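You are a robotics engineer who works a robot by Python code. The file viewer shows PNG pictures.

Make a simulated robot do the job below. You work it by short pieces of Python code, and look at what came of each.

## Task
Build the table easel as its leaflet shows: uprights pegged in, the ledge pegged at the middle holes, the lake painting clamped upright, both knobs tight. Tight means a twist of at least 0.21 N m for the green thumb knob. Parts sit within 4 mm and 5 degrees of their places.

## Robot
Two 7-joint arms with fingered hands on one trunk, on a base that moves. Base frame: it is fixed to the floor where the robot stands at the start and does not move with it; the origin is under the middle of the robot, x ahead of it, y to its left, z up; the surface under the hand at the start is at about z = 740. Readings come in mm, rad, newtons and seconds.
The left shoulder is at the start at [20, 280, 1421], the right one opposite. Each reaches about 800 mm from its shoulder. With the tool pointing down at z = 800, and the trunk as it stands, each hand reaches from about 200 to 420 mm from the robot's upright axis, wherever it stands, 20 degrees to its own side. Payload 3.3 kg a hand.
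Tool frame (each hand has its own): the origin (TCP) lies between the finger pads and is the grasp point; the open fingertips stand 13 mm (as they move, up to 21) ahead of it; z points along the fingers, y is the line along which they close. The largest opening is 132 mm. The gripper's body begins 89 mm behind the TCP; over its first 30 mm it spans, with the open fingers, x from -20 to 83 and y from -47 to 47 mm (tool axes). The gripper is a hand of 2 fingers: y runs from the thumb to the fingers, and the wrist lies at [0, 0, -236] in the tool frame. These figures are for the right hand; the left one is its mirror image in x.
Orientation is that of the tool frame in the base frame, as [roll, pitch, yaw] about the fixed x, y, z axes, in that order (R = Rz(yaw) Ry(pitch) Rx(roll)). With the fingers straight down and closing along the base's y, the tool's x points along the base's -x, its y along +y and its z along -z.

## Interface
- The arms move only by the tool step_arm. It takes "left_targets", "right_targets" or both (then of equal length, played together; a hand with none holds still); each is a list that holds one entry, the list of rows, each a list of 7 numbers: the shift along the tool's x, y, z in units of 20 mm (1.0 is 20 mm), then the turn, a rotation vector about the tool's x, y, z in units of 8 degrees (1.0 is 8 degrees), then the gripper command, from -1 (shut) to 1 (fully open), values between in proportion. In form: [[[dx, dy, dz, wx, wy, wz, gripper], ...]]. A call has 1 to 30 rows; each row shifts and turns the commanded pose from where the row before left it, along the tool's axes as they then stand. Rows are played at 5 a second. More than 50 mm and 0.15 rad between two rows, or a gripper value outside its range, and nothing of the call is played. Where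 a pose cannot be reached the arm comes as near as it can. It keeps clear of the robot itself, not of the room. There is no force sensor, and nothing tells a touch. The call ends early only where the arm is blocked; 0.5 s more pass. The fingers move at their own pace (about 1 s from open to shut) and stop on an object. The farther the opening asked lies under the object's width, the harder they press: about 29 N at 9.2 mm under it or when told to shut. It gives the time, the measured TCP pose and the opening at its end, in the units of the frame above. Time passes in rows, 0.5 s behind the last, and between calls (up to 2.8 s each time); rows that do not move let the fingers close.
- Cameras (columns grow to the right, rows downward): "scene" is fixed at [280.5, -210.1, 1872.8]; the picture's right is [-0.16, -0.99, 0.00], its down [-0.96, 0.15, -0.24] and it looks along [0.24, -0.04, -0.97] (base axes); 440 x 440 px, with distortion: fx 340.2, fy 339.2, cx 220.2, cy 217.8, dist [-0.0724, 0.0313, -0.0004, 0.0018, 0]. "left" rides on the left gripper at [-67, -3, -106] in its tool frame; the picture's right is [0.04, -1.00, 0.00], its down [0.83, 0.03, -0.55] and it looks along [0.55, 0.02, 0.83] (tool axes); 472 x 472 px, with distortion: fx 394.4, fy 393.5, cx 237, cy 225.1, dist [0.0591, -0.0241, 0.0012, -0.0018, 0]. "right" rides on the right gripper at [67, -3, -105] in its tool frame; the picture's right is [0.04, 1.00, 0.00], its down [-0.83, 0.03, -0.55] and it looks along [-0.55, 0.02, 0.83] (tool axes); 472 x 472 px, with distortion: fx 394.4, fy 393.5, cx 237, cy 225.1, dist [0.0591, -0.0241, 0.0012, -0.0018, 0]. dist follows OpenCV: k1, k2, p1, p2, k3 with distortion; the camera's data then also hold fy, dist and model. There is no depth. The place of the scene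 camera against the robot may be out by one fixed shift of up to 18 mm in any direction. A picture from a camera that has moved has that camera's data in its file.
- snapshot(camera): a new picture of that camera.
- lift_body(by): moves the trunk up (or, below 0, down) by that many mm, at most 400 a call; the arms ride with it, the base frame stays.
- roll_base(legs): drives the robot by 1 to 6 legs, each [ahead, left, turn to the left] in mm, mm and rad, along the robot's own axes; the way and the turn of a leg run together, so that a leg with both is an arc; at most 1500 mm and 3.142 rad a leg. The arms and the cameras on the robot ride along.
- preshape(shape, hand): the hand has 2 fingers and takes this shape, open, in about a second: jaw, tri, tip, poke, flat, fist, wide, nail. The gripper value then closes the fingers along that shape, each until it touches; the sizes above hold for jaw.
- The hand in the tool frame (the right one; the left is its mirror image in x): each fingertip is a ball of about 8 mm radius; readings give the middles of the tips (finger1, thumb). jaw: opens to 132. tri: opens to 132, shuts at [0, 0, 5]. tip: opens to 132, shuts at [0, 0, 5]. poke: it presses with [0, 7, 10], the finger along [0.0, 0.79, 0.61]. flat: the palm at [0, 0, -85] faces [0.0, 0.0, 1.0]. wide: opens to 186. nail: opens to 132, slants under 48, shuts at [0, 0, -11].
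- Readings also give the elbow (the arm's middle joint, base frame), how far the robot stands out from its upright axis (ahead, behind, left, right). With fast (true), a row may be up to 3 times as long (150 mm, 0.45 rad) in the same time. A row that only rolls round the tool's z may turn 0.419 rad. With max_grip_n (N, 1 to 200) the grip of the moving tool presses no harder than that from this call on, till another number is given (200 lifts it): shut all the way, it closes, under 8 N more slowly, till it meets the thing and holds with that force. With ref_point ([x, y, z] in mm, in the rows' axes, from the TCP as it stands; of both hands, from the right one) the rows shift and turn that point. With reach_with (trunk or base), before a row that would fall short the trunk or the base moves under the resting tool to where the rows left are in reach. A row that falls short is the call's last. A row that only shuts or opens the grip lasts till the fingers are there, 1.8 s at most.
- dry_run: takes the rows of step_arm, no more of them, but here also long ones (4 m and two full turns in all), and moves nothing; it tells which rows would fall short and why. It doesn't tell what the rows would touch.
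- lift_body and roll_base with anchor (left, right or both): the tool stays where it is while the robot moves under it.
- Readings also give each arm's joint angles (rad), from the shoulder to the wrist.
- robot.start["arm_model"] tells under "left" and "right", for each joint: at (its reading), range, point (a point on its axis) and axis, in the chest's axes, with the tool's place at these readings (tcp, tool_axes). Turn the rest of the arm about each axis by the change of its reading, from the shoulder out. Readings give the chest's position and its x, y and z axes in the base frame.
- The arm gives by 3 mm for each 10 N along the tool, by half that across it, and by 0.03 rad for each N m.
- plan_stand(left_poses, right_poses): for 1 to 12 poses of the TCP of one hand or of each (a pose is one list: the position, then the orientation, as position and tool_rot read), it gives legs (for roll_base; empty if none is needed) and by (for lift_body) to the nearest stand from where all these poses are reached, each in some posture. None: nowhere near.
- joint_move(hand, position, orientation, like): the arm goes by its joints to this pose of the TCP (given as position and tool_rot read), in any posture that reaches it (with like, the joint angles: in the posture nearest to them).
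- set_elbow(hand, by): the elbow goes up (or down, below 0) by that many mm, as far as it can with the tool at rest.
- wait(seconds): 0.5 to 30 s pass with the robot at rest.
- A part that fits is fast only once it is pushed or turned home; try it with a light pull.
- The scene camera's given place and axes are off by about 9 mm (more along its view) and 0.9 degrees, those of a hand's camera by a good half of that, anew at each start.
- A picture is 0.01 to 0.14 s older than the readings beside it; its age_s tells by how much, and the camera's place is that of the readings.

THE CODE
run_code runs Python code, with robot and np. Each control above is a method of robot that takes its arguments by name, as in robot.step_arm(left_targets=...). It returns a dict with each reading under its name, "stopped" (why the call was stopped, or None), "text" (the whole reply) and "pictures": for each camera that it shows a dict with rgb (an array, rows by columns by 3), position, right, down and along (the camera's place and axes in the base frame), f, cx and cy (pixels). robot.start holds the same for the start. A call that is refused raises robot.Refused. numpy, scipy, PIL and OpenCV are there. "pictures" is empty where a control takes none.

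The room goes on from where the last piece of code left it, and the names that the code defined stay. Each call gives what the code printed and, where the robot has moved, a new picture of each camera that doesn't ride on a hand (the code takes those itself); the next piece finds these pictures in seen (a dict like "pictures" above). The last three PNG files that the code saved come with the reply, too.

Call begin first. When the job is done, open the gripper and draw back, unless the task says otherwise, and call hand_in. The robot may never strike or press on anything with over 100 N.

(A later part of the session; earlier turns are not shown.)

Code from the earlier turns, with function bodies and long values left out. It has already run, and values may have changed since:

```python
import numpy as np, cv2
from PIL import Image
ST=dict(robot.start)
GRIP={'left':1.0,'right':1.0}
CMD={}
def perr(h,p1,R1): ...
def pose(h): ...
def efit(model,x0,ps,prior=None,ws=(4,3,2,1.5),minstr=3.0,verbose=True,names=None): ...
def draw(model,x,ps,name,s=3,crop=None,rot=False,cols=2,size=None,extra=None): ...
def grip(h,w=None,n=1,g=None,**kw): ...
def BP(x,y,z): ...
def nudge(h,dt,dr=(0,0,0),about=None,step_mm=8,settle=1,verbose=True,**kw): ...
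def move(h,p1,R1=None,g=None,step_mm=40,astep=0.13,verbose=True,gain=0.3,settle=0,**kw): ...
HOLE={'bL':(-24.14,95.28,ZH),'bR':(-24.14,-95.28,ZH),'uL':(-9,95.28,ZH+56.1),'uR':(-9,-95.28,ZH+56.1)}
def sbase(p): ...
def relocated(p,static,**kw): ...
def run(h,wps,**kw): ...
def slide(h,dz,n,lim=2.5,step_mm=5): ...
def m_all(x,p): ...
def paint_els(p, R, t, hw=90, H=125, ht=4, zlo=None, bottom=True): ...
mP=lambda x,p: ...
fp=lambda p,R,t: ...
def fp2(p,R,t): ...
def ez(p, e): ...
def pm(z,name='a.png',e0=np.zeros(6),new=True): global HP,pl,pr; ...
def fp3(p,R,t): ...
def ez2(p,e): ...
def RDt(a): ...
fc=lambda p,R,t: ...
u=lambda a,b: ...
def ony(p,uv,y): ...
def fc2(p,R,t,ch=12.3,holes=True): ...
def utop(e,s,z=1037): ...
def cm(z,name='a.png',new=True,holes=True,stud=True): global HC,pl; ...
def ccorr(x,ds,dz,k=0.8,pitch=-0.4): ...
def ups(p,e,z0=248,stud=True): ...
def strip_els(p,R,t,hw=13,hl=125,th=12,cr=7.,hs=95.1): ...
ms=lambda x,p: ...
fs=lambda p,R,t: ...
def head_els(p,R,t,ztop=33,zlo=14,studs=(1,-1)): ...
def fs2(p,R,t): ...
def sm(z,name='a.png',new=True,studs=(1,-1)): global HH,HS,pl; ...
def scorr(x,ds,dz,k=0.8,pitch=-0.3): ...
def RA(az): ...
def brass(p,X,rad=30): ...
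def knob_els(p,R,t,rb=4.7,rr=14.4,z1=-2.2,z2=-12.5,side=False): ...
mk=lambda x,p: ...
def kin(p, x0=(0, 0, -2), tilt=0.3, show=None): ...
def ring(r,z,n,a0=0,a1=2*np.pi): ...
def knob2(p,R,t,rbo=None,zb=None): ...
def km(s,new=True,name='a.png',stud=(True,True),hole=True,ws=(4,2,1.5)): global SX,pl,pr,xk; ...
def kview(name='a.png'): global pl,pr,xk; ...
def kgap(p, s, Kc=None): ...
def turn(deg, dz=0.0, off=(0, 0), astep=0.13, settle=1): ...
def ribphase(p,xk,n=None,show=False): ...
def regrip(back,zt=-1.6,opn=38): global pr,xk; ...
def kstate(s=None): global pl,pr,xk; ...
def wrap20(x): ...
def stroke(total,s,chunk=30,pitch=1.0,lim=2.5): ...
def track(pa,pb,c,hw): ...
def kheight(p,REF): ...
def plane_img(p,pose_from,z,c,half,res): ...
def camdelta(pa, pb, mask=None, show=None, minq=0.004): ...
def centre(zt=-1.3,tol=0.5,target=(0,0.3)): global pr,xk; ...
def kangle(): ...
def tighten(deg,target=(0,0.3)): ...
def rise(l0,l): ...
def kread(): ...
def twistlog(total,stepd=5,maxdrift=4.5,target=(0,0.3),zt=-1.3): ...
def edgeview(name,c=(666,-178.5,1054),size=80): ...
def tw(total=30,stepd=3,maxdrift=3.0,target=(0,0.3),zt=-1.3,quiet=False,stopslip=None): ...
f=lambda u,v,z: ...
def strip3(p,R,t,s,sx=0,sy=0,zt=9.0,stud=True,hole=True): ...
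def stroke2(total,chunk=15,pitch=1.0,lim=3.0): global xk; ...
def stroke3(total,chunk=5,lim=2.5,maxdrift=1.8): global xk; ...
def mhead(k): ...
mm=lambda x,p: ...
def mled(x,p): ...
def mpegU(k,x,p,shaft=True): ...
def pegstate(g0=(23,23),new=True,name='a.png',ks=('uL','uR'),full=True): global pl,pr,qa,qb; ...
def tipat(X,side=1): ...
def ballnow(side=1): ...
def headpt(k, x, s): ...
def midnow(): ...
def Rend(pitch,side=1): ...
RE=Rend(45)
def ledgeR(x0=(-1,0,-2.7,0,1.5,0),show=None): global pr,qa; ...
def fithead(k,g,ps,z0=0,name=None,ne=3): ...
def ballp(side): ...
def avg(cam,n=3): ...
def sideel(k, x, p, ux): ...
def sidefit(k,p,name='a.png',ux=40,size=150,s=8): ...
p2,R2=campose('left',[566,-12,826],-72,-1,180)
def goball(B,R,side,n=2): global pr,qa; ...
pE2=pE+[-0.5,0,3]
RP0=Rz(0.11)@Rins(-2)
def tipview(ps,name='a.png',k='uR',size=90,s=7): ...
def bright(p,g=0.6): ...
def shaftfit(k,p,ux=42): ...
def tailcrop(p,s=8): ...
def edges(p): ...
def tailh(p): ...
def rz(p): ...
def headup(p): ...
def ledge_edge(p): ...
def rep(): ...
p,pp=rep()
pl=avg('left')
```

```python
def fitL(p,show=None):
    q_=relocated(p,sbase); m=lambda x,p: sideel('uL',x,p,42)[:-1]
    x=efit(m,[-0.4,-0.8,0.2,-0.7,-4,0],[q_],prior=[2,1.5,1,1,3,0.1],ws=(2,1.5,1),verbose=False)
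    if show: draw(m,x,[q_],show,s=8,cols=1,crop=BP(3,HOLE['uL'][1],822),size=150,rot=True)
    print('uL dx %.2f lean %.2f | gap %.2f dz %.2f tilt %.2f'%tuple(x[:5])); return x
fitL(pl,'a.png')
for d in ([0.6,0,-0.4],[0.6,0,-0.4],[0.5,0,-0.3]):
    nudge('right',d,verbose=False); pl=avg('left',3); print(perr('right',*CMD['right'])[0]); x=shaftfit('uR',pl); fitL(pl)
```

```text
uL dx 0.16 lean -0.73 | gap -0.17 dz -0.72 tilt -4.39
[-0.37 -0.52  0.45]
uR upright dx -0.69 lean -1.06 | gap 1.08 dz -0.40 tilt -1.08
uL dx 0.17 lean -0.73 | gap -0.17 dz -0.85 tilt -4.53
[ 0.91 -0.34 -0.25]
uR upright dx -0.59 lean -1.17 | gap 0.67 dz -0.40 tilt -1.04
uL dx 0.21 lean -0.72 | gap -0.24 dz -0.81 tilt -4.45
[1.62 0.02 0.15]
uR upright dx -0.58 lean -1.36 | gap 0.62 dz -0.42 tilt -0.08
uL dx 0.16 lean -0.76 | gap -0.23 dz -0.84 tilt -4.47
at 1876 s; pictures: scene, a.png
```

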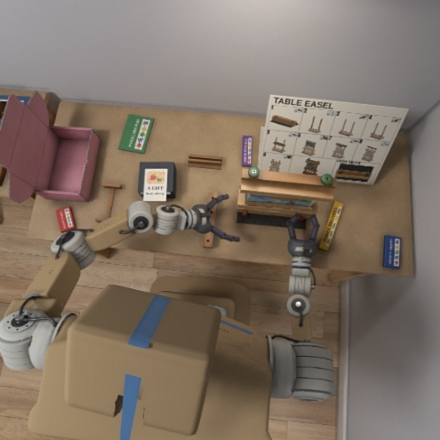

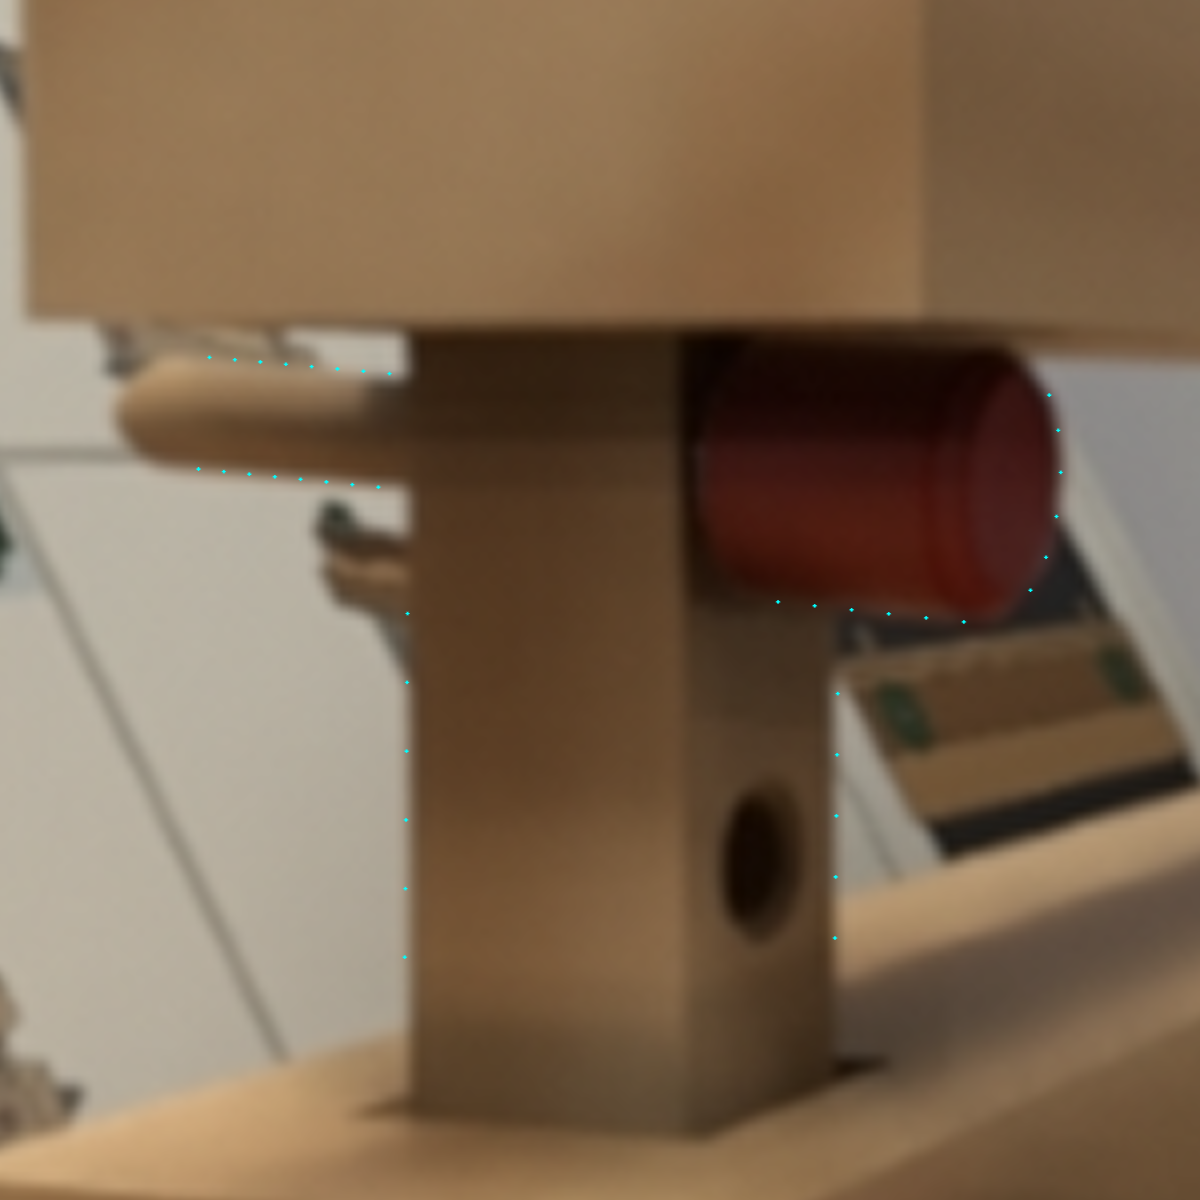

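```python
for d in ([0.3,0,-0.6],[0.3,0,-0.6],[0.2,0,-0.5],[0.1,0,-0.5]):
    nudge('right',d,verbose=False); pl=avg('left',3); print(perr('right',*CMD['right'])[0],pose('right')[0]); x=shaftfit('uR',pl); fitL(pl)
    if x[4]<-2.0: break
tipview([pl],'b.png',size=110,s=8)
```

```text
[-0.89 -0.31  0.45] [ 645.27 -365.49  825.7 ]
uR upright dx -0.48 lean -1.39 | gap 0.50 dz -0.42 tilt -0.50
uL dx 0.19 lean -0.75 | gap -0.28 dz -0.81 tilt -4.12
[0.11 0.19 0.45] [ 644.57 -365.99  825.1 ]
uR upright dx -0.49 lean -1.29 | gap 0.40 dz -0.41 tilt -2.53
uL dx 0.29 lean -0.65 | gap -0.27 dz -0.77 tilt -4.20
at 1877 s; pictures: scene, b.png
```

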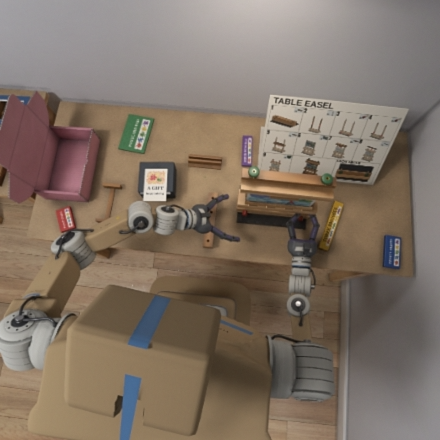

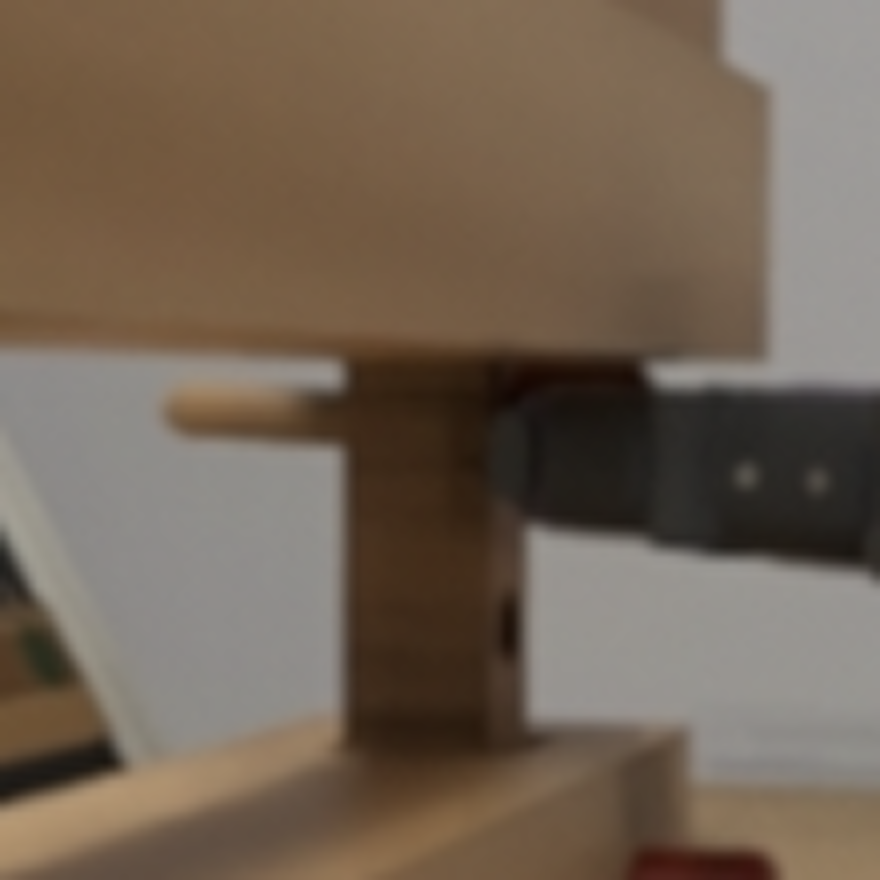

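```python
for d in ([-0.5,0,0],[-0.4,0,0]):
    nudge('right',d,verbose=False); pl=avg('left',3); print(perr('right',*CMD['right'])[0],pose('right')[0]); x=shaftfit('uR',pl); fitL(pl)
    if x[0]<-0.8: break
```

```text
[-0.39  0.19  0.65] [ 644.57 -365.99  824.9 ]
uR upright dx -0.37 lean -1.23 | gap 0.46 dz -0.40 tilt -3.21
uL dx 0.23 lean -0.78 | gap -0.27 dz -0.80 tilt -4.34
[-0.4   0.29  0.55] [ 644.19 -366.09  825.  ]
uR upright dx -0.49 lean -1.21 | gap 0.58 dz -0.40 tilt -3.05
uL dx 0.16 lean -0.77 | gap -0.21 dz -0.78 tilt -4.34
at 1878 s; pictures: scene
```

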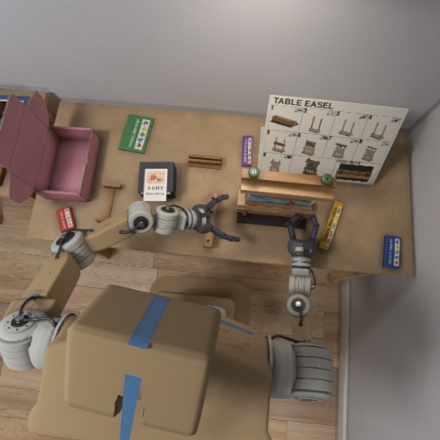

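```python
nudge('right',[0,0,0.3],verbose=False); pl=avg('left',3); shaftfit('uR',pl); fitL(pl)
grip('right',29,n=2)
pl=avg('left',3); shaftfit('uR',pl); fitL(pl)
nudge('right',[0,0,-0.8],verbose=False); nudge('right',[-26,0,0],step_mm=8)
pl=avg('left',4); shaftfit('uR',pl); fitL(pl,'a.png'); sidefit('uR',pl,'b.png',ux=42)
```

```text
uR upright dx -0.60 lean -1.24 | gap 0.55 dz -0.41 tilt -2.71
uL dx 0.13 lean -0.59 | gap -0.08 dz -0.86 tilt -4.45
right gap 28.8 [[0.6, 23.0, 5.1], [-0.5, -22.4, 4.1]] pos [ 644.43 -365.82  825.3 ]
uR upright dx -1.12 lean -1.33 | gap 0.72 dz -0.41 tilt -4.90
uL dx -0.26 lean -0.84 | gap 0.16 dz -0.86 tilt -5.49
right at [ 619.88 -365.69  825.1 ] err [-2.09 -0.11 -0.05] [ 0.11 -0.1  -0.02] gap 28.8 elb [ 133. -378.  921.] t 1881.8
uR upright dx -1.05 lean -1.31 | gap 0.81 dz -0.40 tilt -4.85
uL dx -0.24 lean -0.69 | gap 0.19 dz -0.86 tilt -5.51
uR cam shift [0.1  0.75 1.09] upright dx -1.00 lean -1.12 | gap 0.59 dz -0.35 tilt -4.74 yaw -0.60
at 1882 s; pictures: scene, a.png, b.png
```

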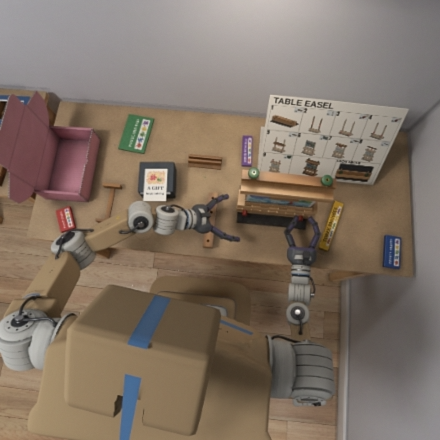

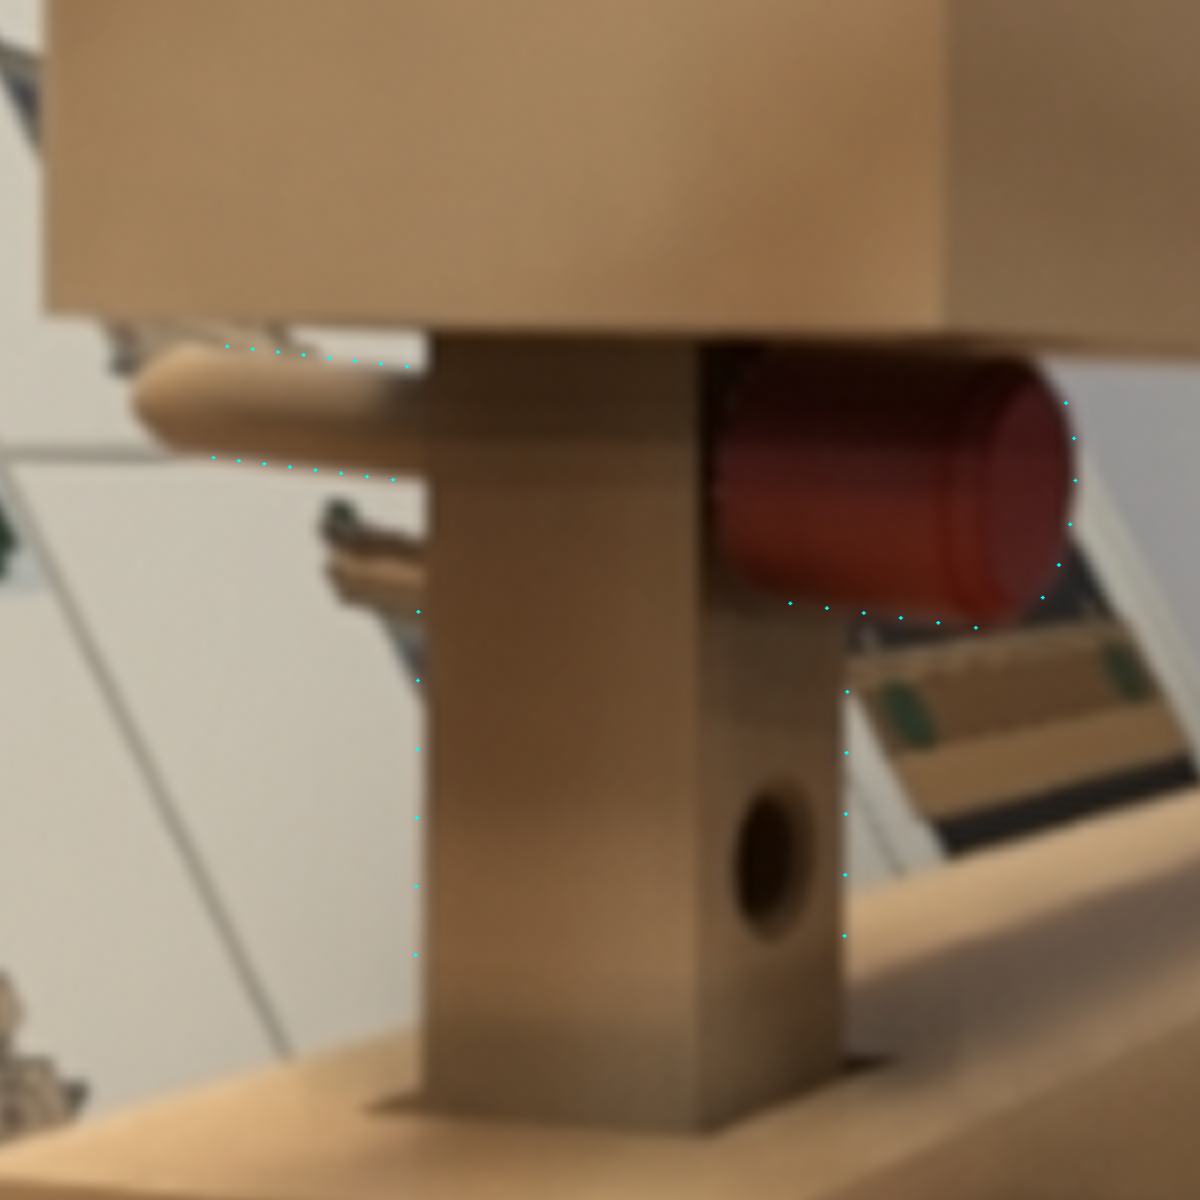

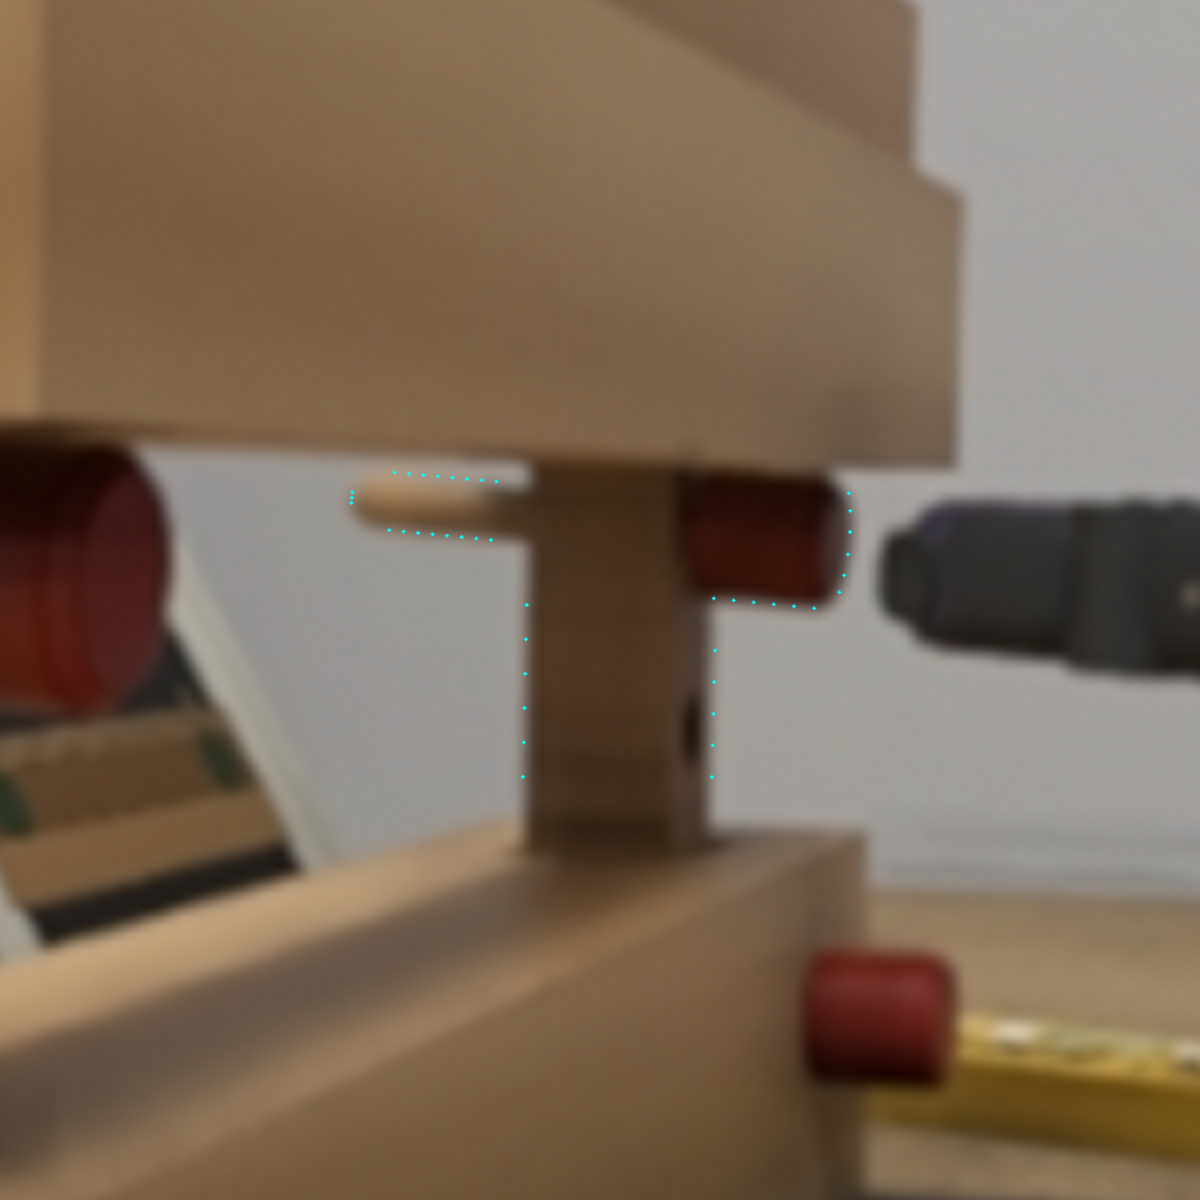

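```python
move('right',np.array([632,-366.0,824.8]),RP0,step_mm=6,settle=1,gain=0)
move('right',np.array([642.4,-366.0,824.8]),RP0,step_mm=4,settle=1,gain=0)
pl=avg('left',3); tipview([pl],'b.png',size=110,s=8); shaftfit('uR',pl)
p=avg('right',3); print(headup(p),ledge_edge(p))
run('left',[(p2-40*R2[:,2],R2)])
grip('left',76,n=2)
run('left',[(np.array([630,-100,885.]),RE),(pE2-RE[:,2]*45+[-1.2,0,0],RE)])
move('left',np.array([659.8,-155.0,859.6]),RE,step_mm=10,gain=0,settle=2)
pa=avg('left',2); print(edges(pa),tailh(pa),CMD['left'][0])
Image.fromarray(pa['rgb'][::-1,::-1]).resize((944,944),Image.LANCZOS).save('a.png')
```

```text
right at [ 632.82 -366.51  825.4 ] err [-0.82  0.51 -0.6 ] [0.23 0.15 0.02] gap 28.8 elb [ 144. -377.  918.] t 1883.0
right at [ 642.8  -365.94  825.2 ] err [-0.4  -0.06 -0.4 ] [ 0.24  0.15 -0.21] gap 28.8 elb [ 155. -375.  916.] t 1884.0
uR upright dx -1.08 lean -1.33 | gap 0.66 dz -0.41 tilt -4.90
(409, 513, 104) 188.8
left at [593.92 -99.49 842.4 ] err [ 0.09 -0.56  1.41] [-0.13  0.05 -0.14] gap 131.6 elb [417. 318. 994.] t 1884.7
[0.782, 0.298, -1.117, 1.621, -0.681, -0.382, -0.644]
left gap 77.4 [[-0.4, 46.0, 5.3], [-0.1, -46.9, 5.0]] pos [ 594.1  -100.58  842.6 ]
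left at [ 658.83 -123.6   891.2 ] err [0.49 0.52 0.16] [ 0.26 -0.1   0.27] gap 77.4 elb [ 495.  217. 1117.] t 1888.9
[1.306, -0.051, -1.236, 0.812, -1.066, 0.131, -0.846]
left at [ 660.6  -154.17  859.8 ] err [-0.8  -0.83 -0.2 ] [ 0.26 -0.1   0.15] gap 77.4 elb [ 481.  159. 1120.] t 1891.2
[186.2  175.22 146.78 439.52] 13.74 [ 659.8 -155.   859.6]
at 1891 s; pictures: scene, b.png, a.png
```

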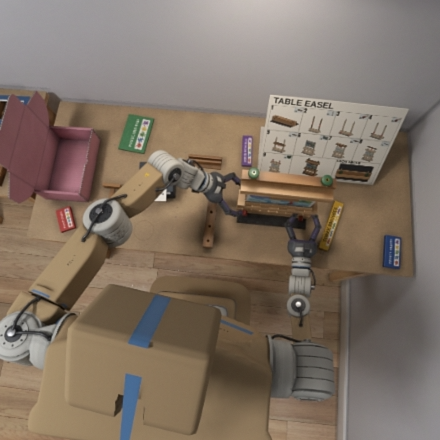

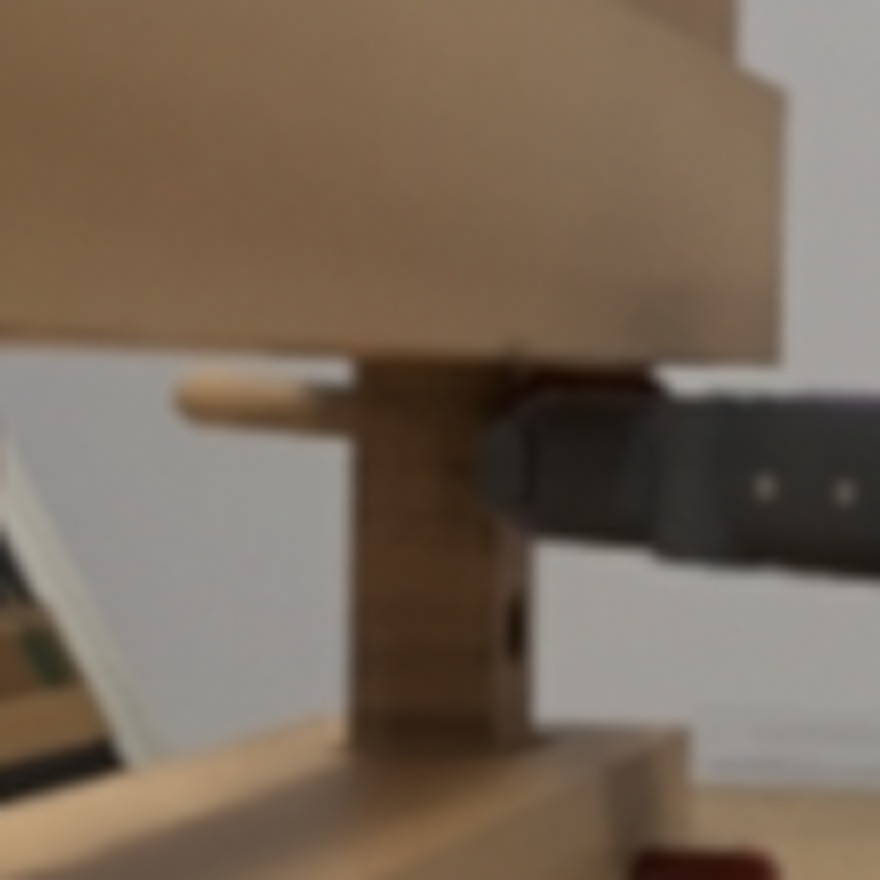

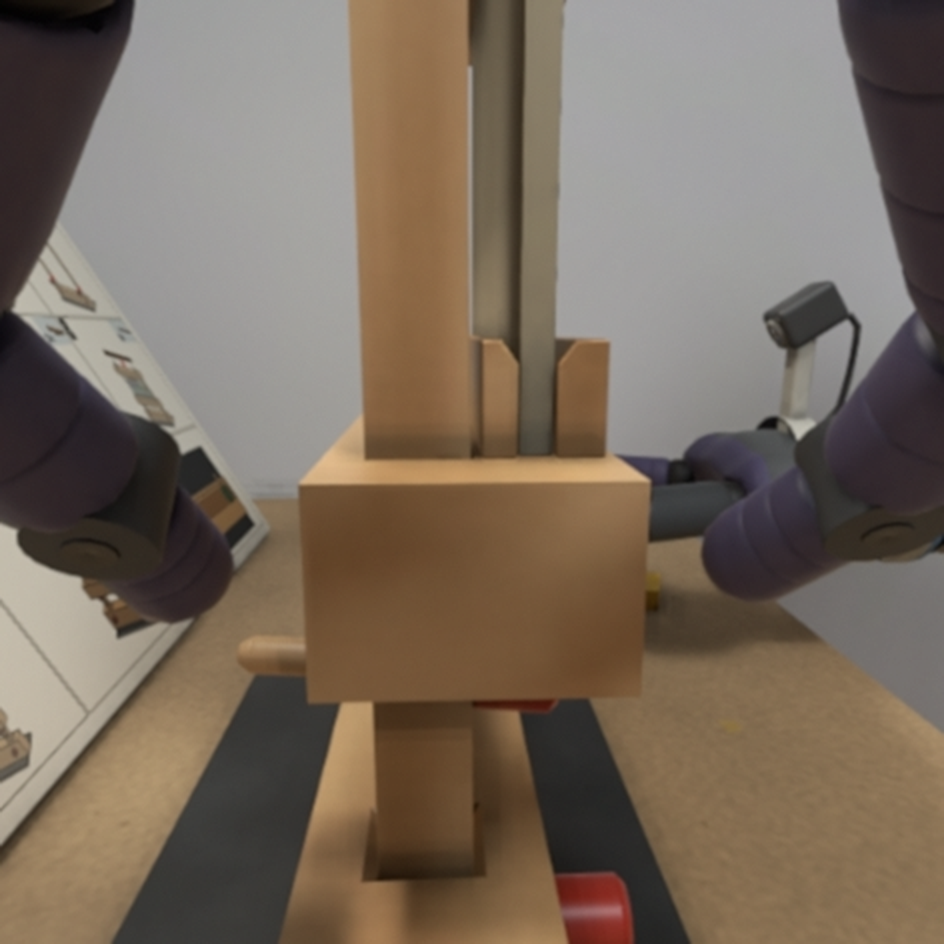

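```python
grip('left',58,n=1); grip('left',g=-1,n=3,max_grip_n=16)
p,pp=rep()
for i in range(7):
    nudge('left',[-0.2,0,0.65],verbose=False); p,pp=rep()
    if edges(pp)[3]>442.8: break
grip('right',20,n=1,max_grip_n=8); grip('right',g=-1,n=3,max_grip_n=8); p,pp=rep()
for i in range(6):
    nudge('right',[0,0.1,0.6],verbose=False); p,pp=rep(); print(perr('right',*CMD['right'])[0])
    if headup(p)[2]>=112: break
Image.fromarray(rz(p)).save('b.png'); Image.fromarray(tailcrop(pp)).save('a.png')
```

```text
left gap 57.9 [[-0.2, 36.8, 5.3], [-0.3, -37.6, 4.0]] pos [ 660.46 -154.41  859.9 ]
left gap 45.6 [[0.1, 30.4, 5.2], [-0.2, -30.4, 4.0]] pos [ 660.41 -154.63  859.6 ]
R head (437, 534, 97) ledge edge-base -313.9 ledge edge-head -216.9 | L [185.88 175.52 158.65 440.  ] 12.26 (array([-0.61, -0.37,  0.  ]), array([ 0.21, -0.06,  0.11]))
R head (433, 534, 101) ledge edge-base -316.8 ledge edge-head -215.8 | L [185.04 174.54 156.89 439.83] 12.72 (array([ 0.45, -0.04,  0.75]), array([ 0.09, -0.02,  0.07]))
R head (437, 534, 97) ledge edge-base -314.8 ledge edge-head -217.8 | L [184.84 173.95 156.81 440.37] 12.55 (array([0.22, 0.06, 1.3 ]), array([ 0.09, -0.02,  0.07]))
R head (438, 534, 96) ledge edge-base -312.6 ledge edge-head -216.6 | L [184.12 173.84 158.48 443.72] 6.83 (array([-0.12,  1.37,  2.85]), array([ 0.09, -0.1 ,  0.15]))
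right gap 19.1 [[0.4, 14.5, 3.6], [0.4, -15.8, 3.1]] pos [ 642.93 -366.01  823.8 ]
right gap 13.7 [[-0.6, 14.3, 4.9], [0.0, -15.3, 4.0]] pos [ 642.82 -365.62  823.8 ]
R head (429, 534, 105) ledge edge-base -321.8 ledge edge-head -216.8 | L [184.11 172.67 158.2  444.81] 6.04 (array([-0.12,  1.78,  2.35]), array([ 0.09, -0.02,  0.07]))
R head (397, 512, 115) ledge edge-base -321.6 ledge edge-head -206.6 | L [184.23 171.35 156.79 444.79] 5.99 (array([-0.15,  1.88,  2.35]), array([ 0.09, -0.02,  0.07]))
[-1.18 -0.17  0.  ]
at 1899 s; pictures: scene, b.png, a.png
```

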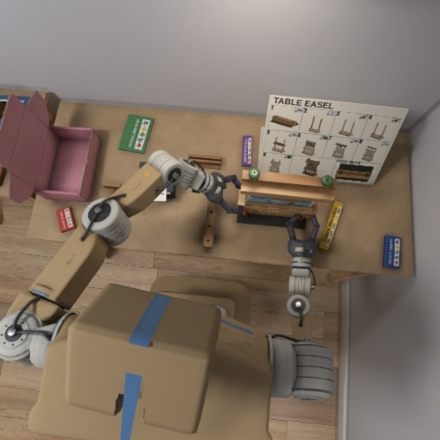

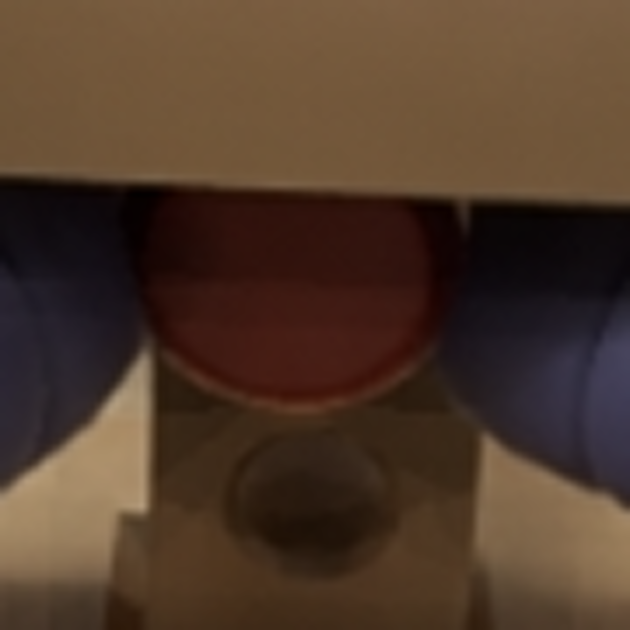

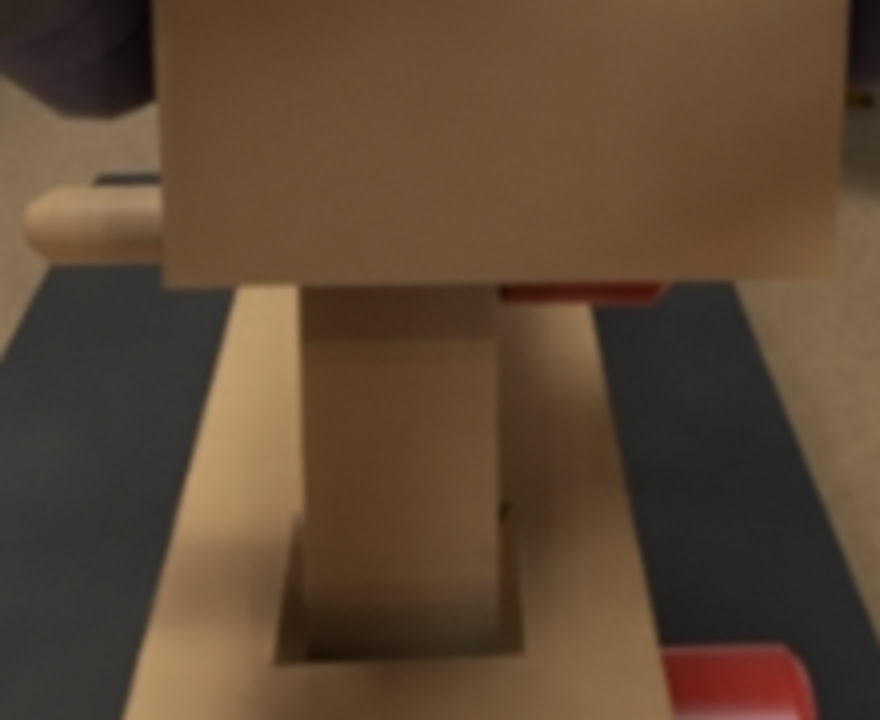

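```python
ims=[rz(p)]
for i in range(2):
    nudge('right',[0,-0.7,0],verbose=False); p,pp=rep(); ims.append(rz(p)); print(perr('right',*CMD['right'])[0],pose('right')[0],ST['right_finger_gap'])
Image.fromarray(np.hstack(ims)).save('b.png')
```

```text
R head (408, 515, 107) ledge edge-base -325.0 ledge edge-head -218.0 | L [184.27 173.67 156.55 444.87] 5.9 (array([-0.12,  1.78,  2.35]), array([ 0.09, -0.02,  0.07]))
[ 0.57 -0.82  0.1 ] [ 641.83 -365.78  825.3 ] 14.8
R head (432, 534, 102) ledge edge-base -316.8 ledge edge-head -214.8 | L [184.2  173.34 156.68 444.82] 5.89 (array([-0.12,  1.78,  2.35]), array([ 0.09, -0.02,  0.07]))
[-0.96 -1.2   2.4 ] [ 643.36 -366.1   823.  ] 13.9
at 1901 s; pictures: scene, b.png
```

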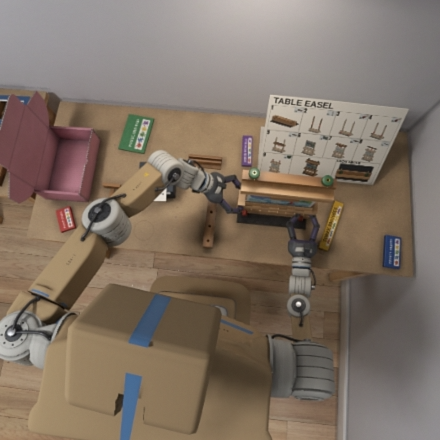

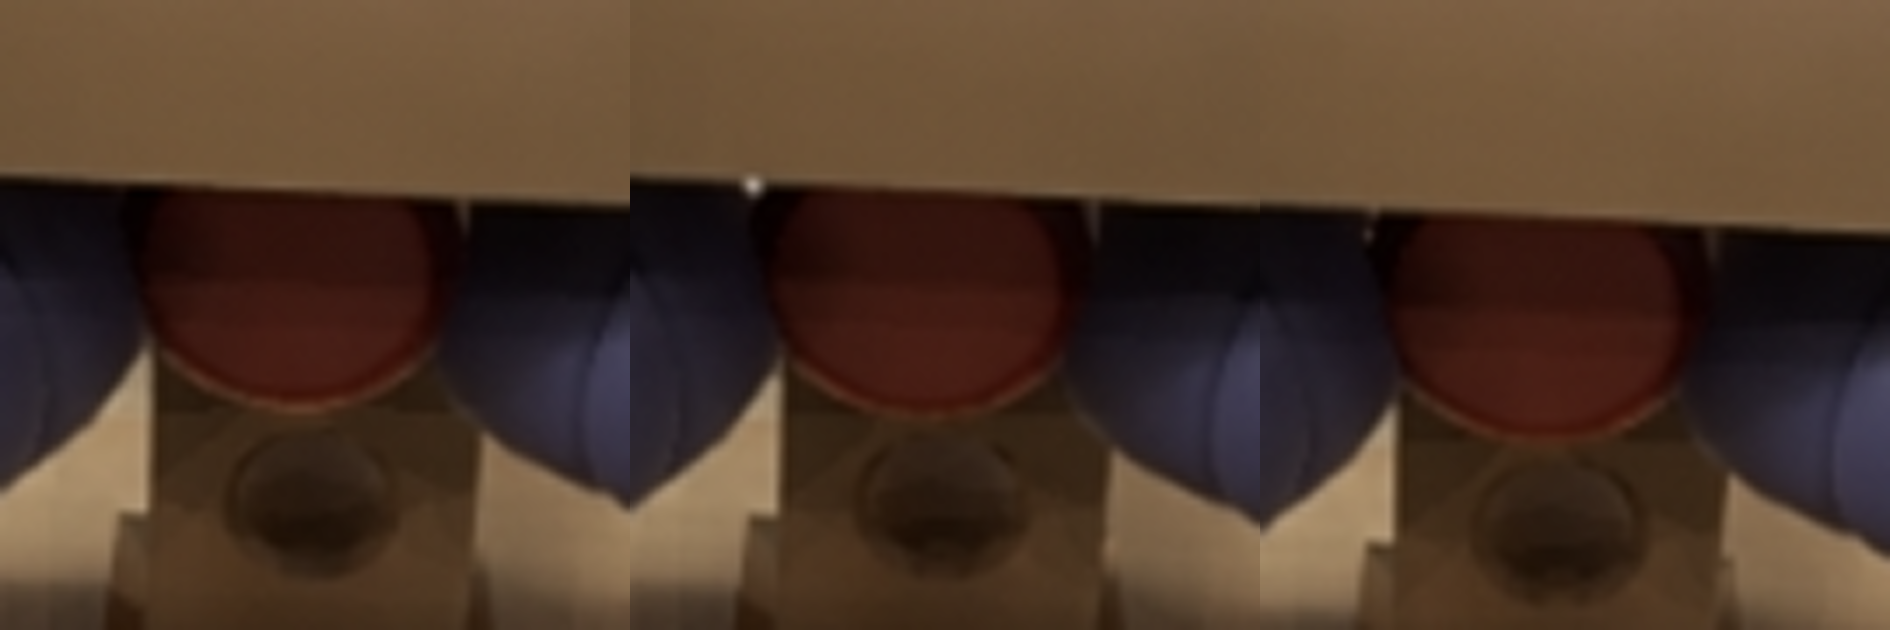

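```python
print(ST['right_fingertips'],GRIP)
grip('right',24,n=2)
p,pp=rep(); ims=[rz(p)]
move('right',np.array([642.4,-366.6,824.9]),RP0,gain=0,settle=1)
grip('right',g=-1,n=5,max_grip_n=9); p,pp=rep(); ims.append(rz(p))
nudge('right',[0,0,0.6],verbose=False); p,pp=rep(); ims.append(rz(p)); print(ST['right_finger_gap'])
Image.fromarray(np.hstack(ims)).save('b.png')
```

```text
[[0.1, 13.3, 5.9], [0.6, -14.4, 4.1]] {'left': -1, 'right': -1}
right gap 23.8 [[0.4, 19.6, 5.1], [-0.6, -20.5, 4.4]] pos [ 643.31 -365.91  823.2 ]
R head (440, 534, 94) ledge edge-base -310.0 ledge edge-head -216.0 | L [184.09 172.74 159.01 444.8 ] 5.9 (array([-0.12,  1.78,  2.35]), array([ 0.09, -0.02,  0.07]))
right at [ 643.38 -367.34  825.1 ] err [-0.98  0.74 -0.2 ] [0.14 0.05 0.01] gap 24.1 elb [ 155. -377.  916.] t 1902.2
right gap 13.3 [[0.5, 12.7, 5.2], [0.0, -14.4, 4.6]] pos [ 643.6  -367.38  824.9 ]
R head (418, 518, 100) ledge edge-base -318.2 ledge edge-head -218.2 | L [184.2  173.61 157.79 444.88] 5.87 (array([-0.15,  1.88,  2.35]), array([ 0.09, -0.02,  0.07]))
R head (417, 519, 102) ledge edge-base -319.8 ledge edge-head -217.8 | L [184.21 173.39 157.06 444.85] 5.88 (array([-0.15,  1.88,  2.35]), array([ 0.09, -0.02,  0.07]))
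13.3
at 1905 s; pictures: scene, b.png
```

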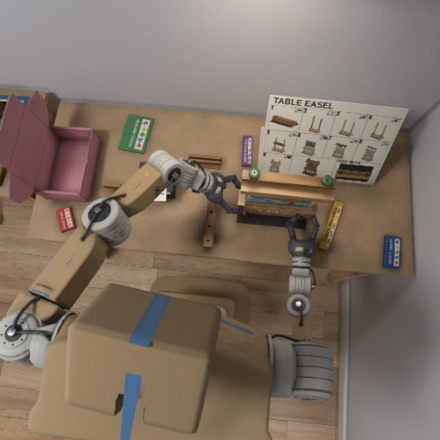

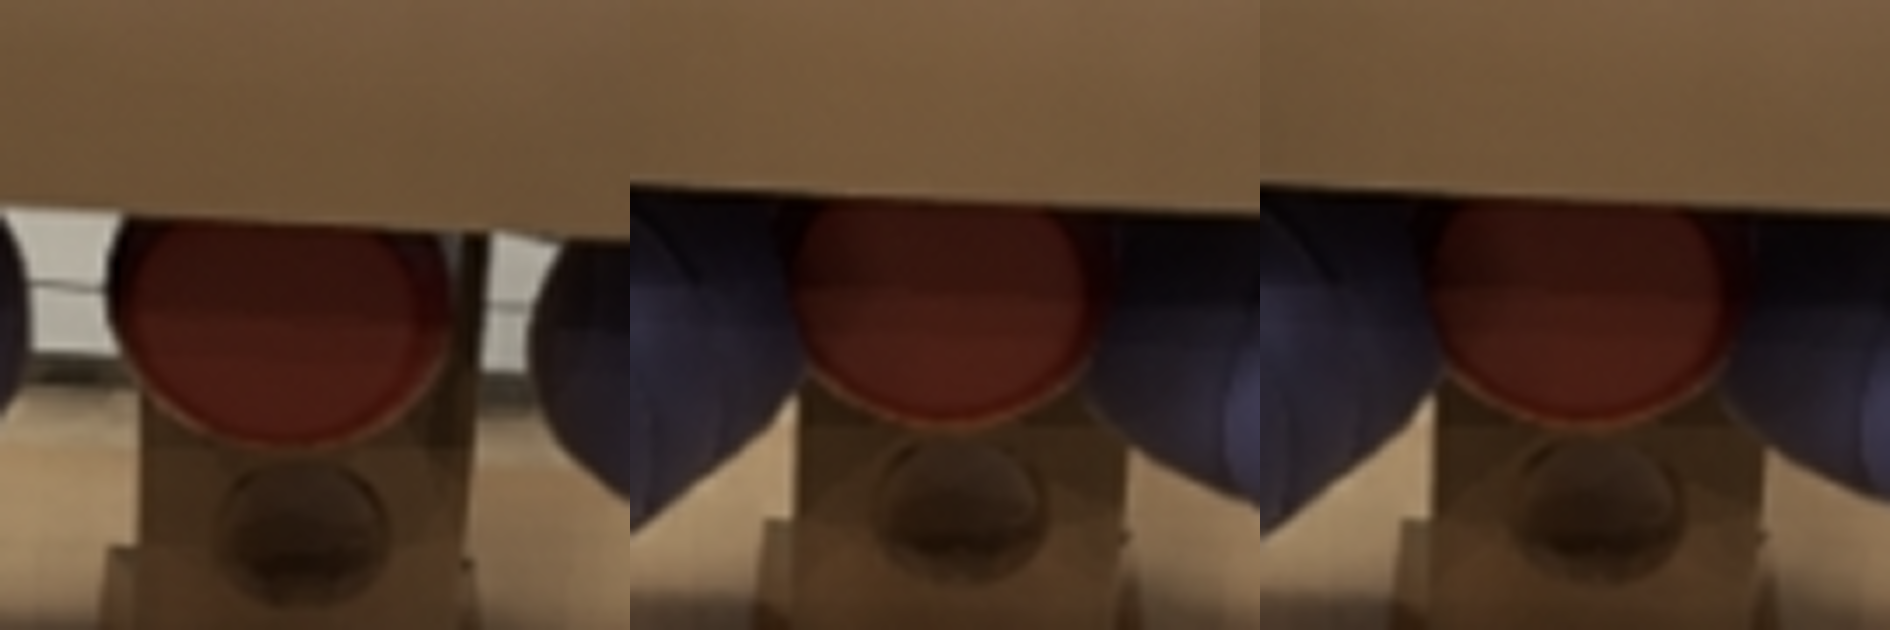

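```python
ims=[]
for d in ([0,-0.6,0.6],[0,-0.6,0.6],[0,0,0.0]):
    if any(d): nudge('right',d,verbose=False)
    p,pp=rep(); ims.append(rz(p)); print(perr('right',*CMD['right'])[0],pose('right')[0],ST['right_finger_gap'])
Image.fromarray(np.hstack(ims)).save('b.png')
```

```text
R head (417, 520, 103) ledge edge-base -316.2 ledge edge-head -213.2 | L [184.17 170.74 156.48 444.96] 5.68 (array([-0.15,  1.88,  2.35]), array([ 0.09, -0.1 ,  0.15]))
[-0.5   0.27  0.6 ] [ 642.9  -367.47  825.5 ] 13.2
R head (410, 515, 105) ledge edge-base -318.5 ledge edge-head -213.5 | L [184.19 173.97 156.95 444.93] 5.67 (array([-0.15,  1.88,  2.35]), array([ 0.09, -0.02,  0.07]))
[-0.59 -0.36  1.2 ] [ 642.99 -367.44  825.5 ] 13.2
R head (409, 515, 106) ledge edge-base -318.5 ledge edge-head -212.5 | L [184.19 172.31 157.49 444.94] 5.66 (array([-0.15,  1.88,  2.35]), array([ 0.09, -0.02,  0.07]))
[-0.59 -0.36  1.2 ] [ 642.99 -367.44  825.5 ] 13.2
at 1906 s; pictures: scene, b.png
```

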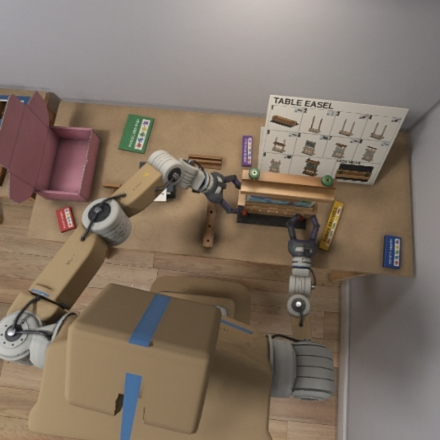

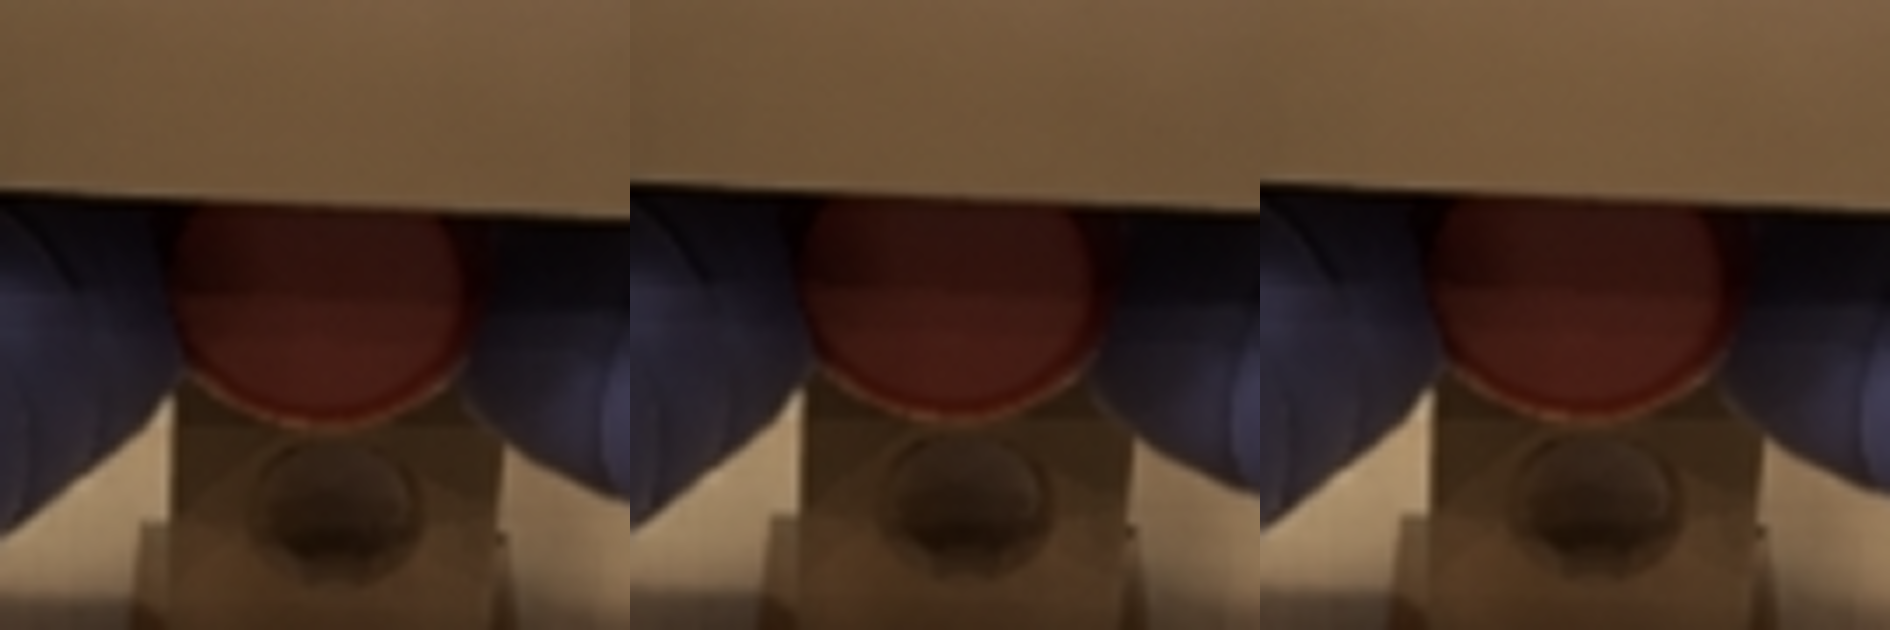

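```python
def heady(p):
    z=rz(p).astype(float); hb=headup(p)[0]
    r=z[hb-45:hb-35].mean(0); red=(r[:,0]>1.9*r[:,1])&(r[:,0]>r[:,2]*1.5); xs=np.where(red)[0]
    e=z[hb+55:hb+75].mean((0,2)); d=np.gradient(np.convolve(e,np.ones(5)/5,'same')); a=100+np.argmin(d[100:220]); b=420+np.argmax(d[420:560])
    return round((xs.min()+xs.max())/2-(a+b)/2,1)
print(heady(p))
ims=[]
for d in ([0,-0.7,0.4],[0,-0.7,0.4],[0,-0.5,0.3]):
    nudge('right',d,verbose=False)
    p,pp=rep(); ims.append(rz(p)); print(heady(p),perr('right',*CMD['right'])[0],pose('right')[0],ST['right_finger_gap'])
    if heady(p)>-2: break
Image.fromarray(np.hstack(ims)).save('b.png')
```

```text
-13.5
R head (395, 496, 101) ledge edge-base -319.0 ledge edge-head -218.0 | L [184.16 172.66 156.6  445.15] 5.69 (array([-0.24,  1.44,  1.65]), array([ 0.09, -0.1 ,  0.15]))
0.0 [-0.7  -0.26  0.8 ] [ 643.1  -368.24  826.3 ] 12.0
at 1907 s; pictures: scene, b.png
```

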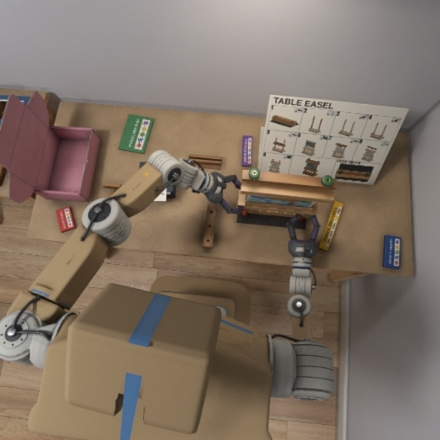

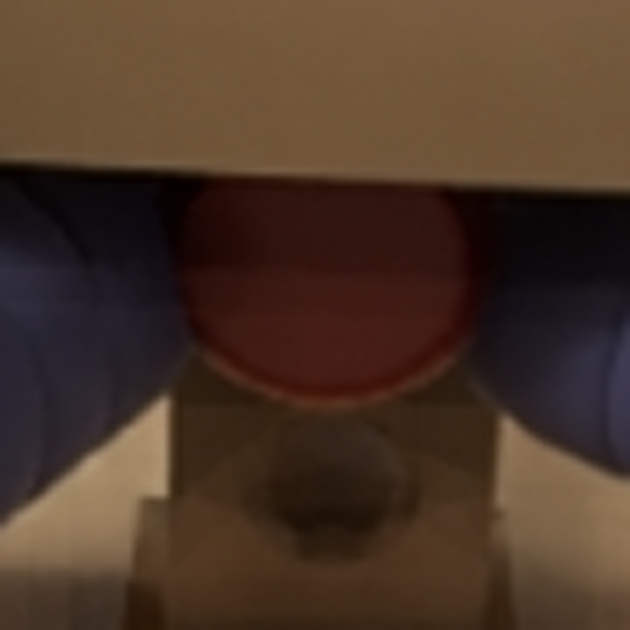

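```python
ims=[]
for i in range(5):
    nudge('right',[0.25,-0.1,0.55],verbose=False)
    p,pp=rep(); ims.append(rz(p)); print(heady(p),perr('right',*CMD['right'])[0],pose('right')[0],ST['right_finger_gap'])
    if headup(p)[2]>=116: break
Image.fromarray(np.hstack(ims[-3:])).save('b.png'); Image.fromarray(tailcrop(pp)).save('a.png')
```

```text
R head (418, 524, 106) ledge edge-base -319.4 ledge edge-head -213.4 | L [184.09 174.28 157.37 445.13] 5.99 (array([-0.21,  1.34,  1.65]), array([ 0.09, -0.1 ,  0.15]))
9.0 [-0.81 -0.97  2.65] [ 643.46 -367.63  825.  ] 11.9
R head (403, 513, 110) ledge edge-base -323.5 ledge edge-head -213.5 | L [184.01 174.32 156.2  445.18] 5.53 (array([-0.12,  1.37,  1.65]), array([ 0.09, -0.1 ,  0.15]))
8.5 [-0.22 -0.78  1.8 ] [ 643.12 -367.92  826.4 ] 11.9
R head (397, 512, 115) ledge edge-base -327.8 ledge edge-head -212.8 | L [184.02 173.22 158.17 445.34] 5.43 (array([-0.21,  1.34,  1.55]), array([ 0.09, -0.1 ,  0.15]))
11.0 [-0.53 -0.71  2.25] [ 643.68 -368.09  826.5 ] 11.9
R head (376, 497, 121) ledge edge-base -329.5 ledge edge-head -208.5 | L [184.07 173.59 156.48 444.88] 5.54 (array([-0.19,  1.25,  1.65]), array([ 0.09, -0.1 ,  0.15]))
10.0 [-0.41 -2.3   1.2 ] [ 643.81 -366.6   828.1 ] 11.9
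at 1909 s; pictures: scene, b.png, a.png
```

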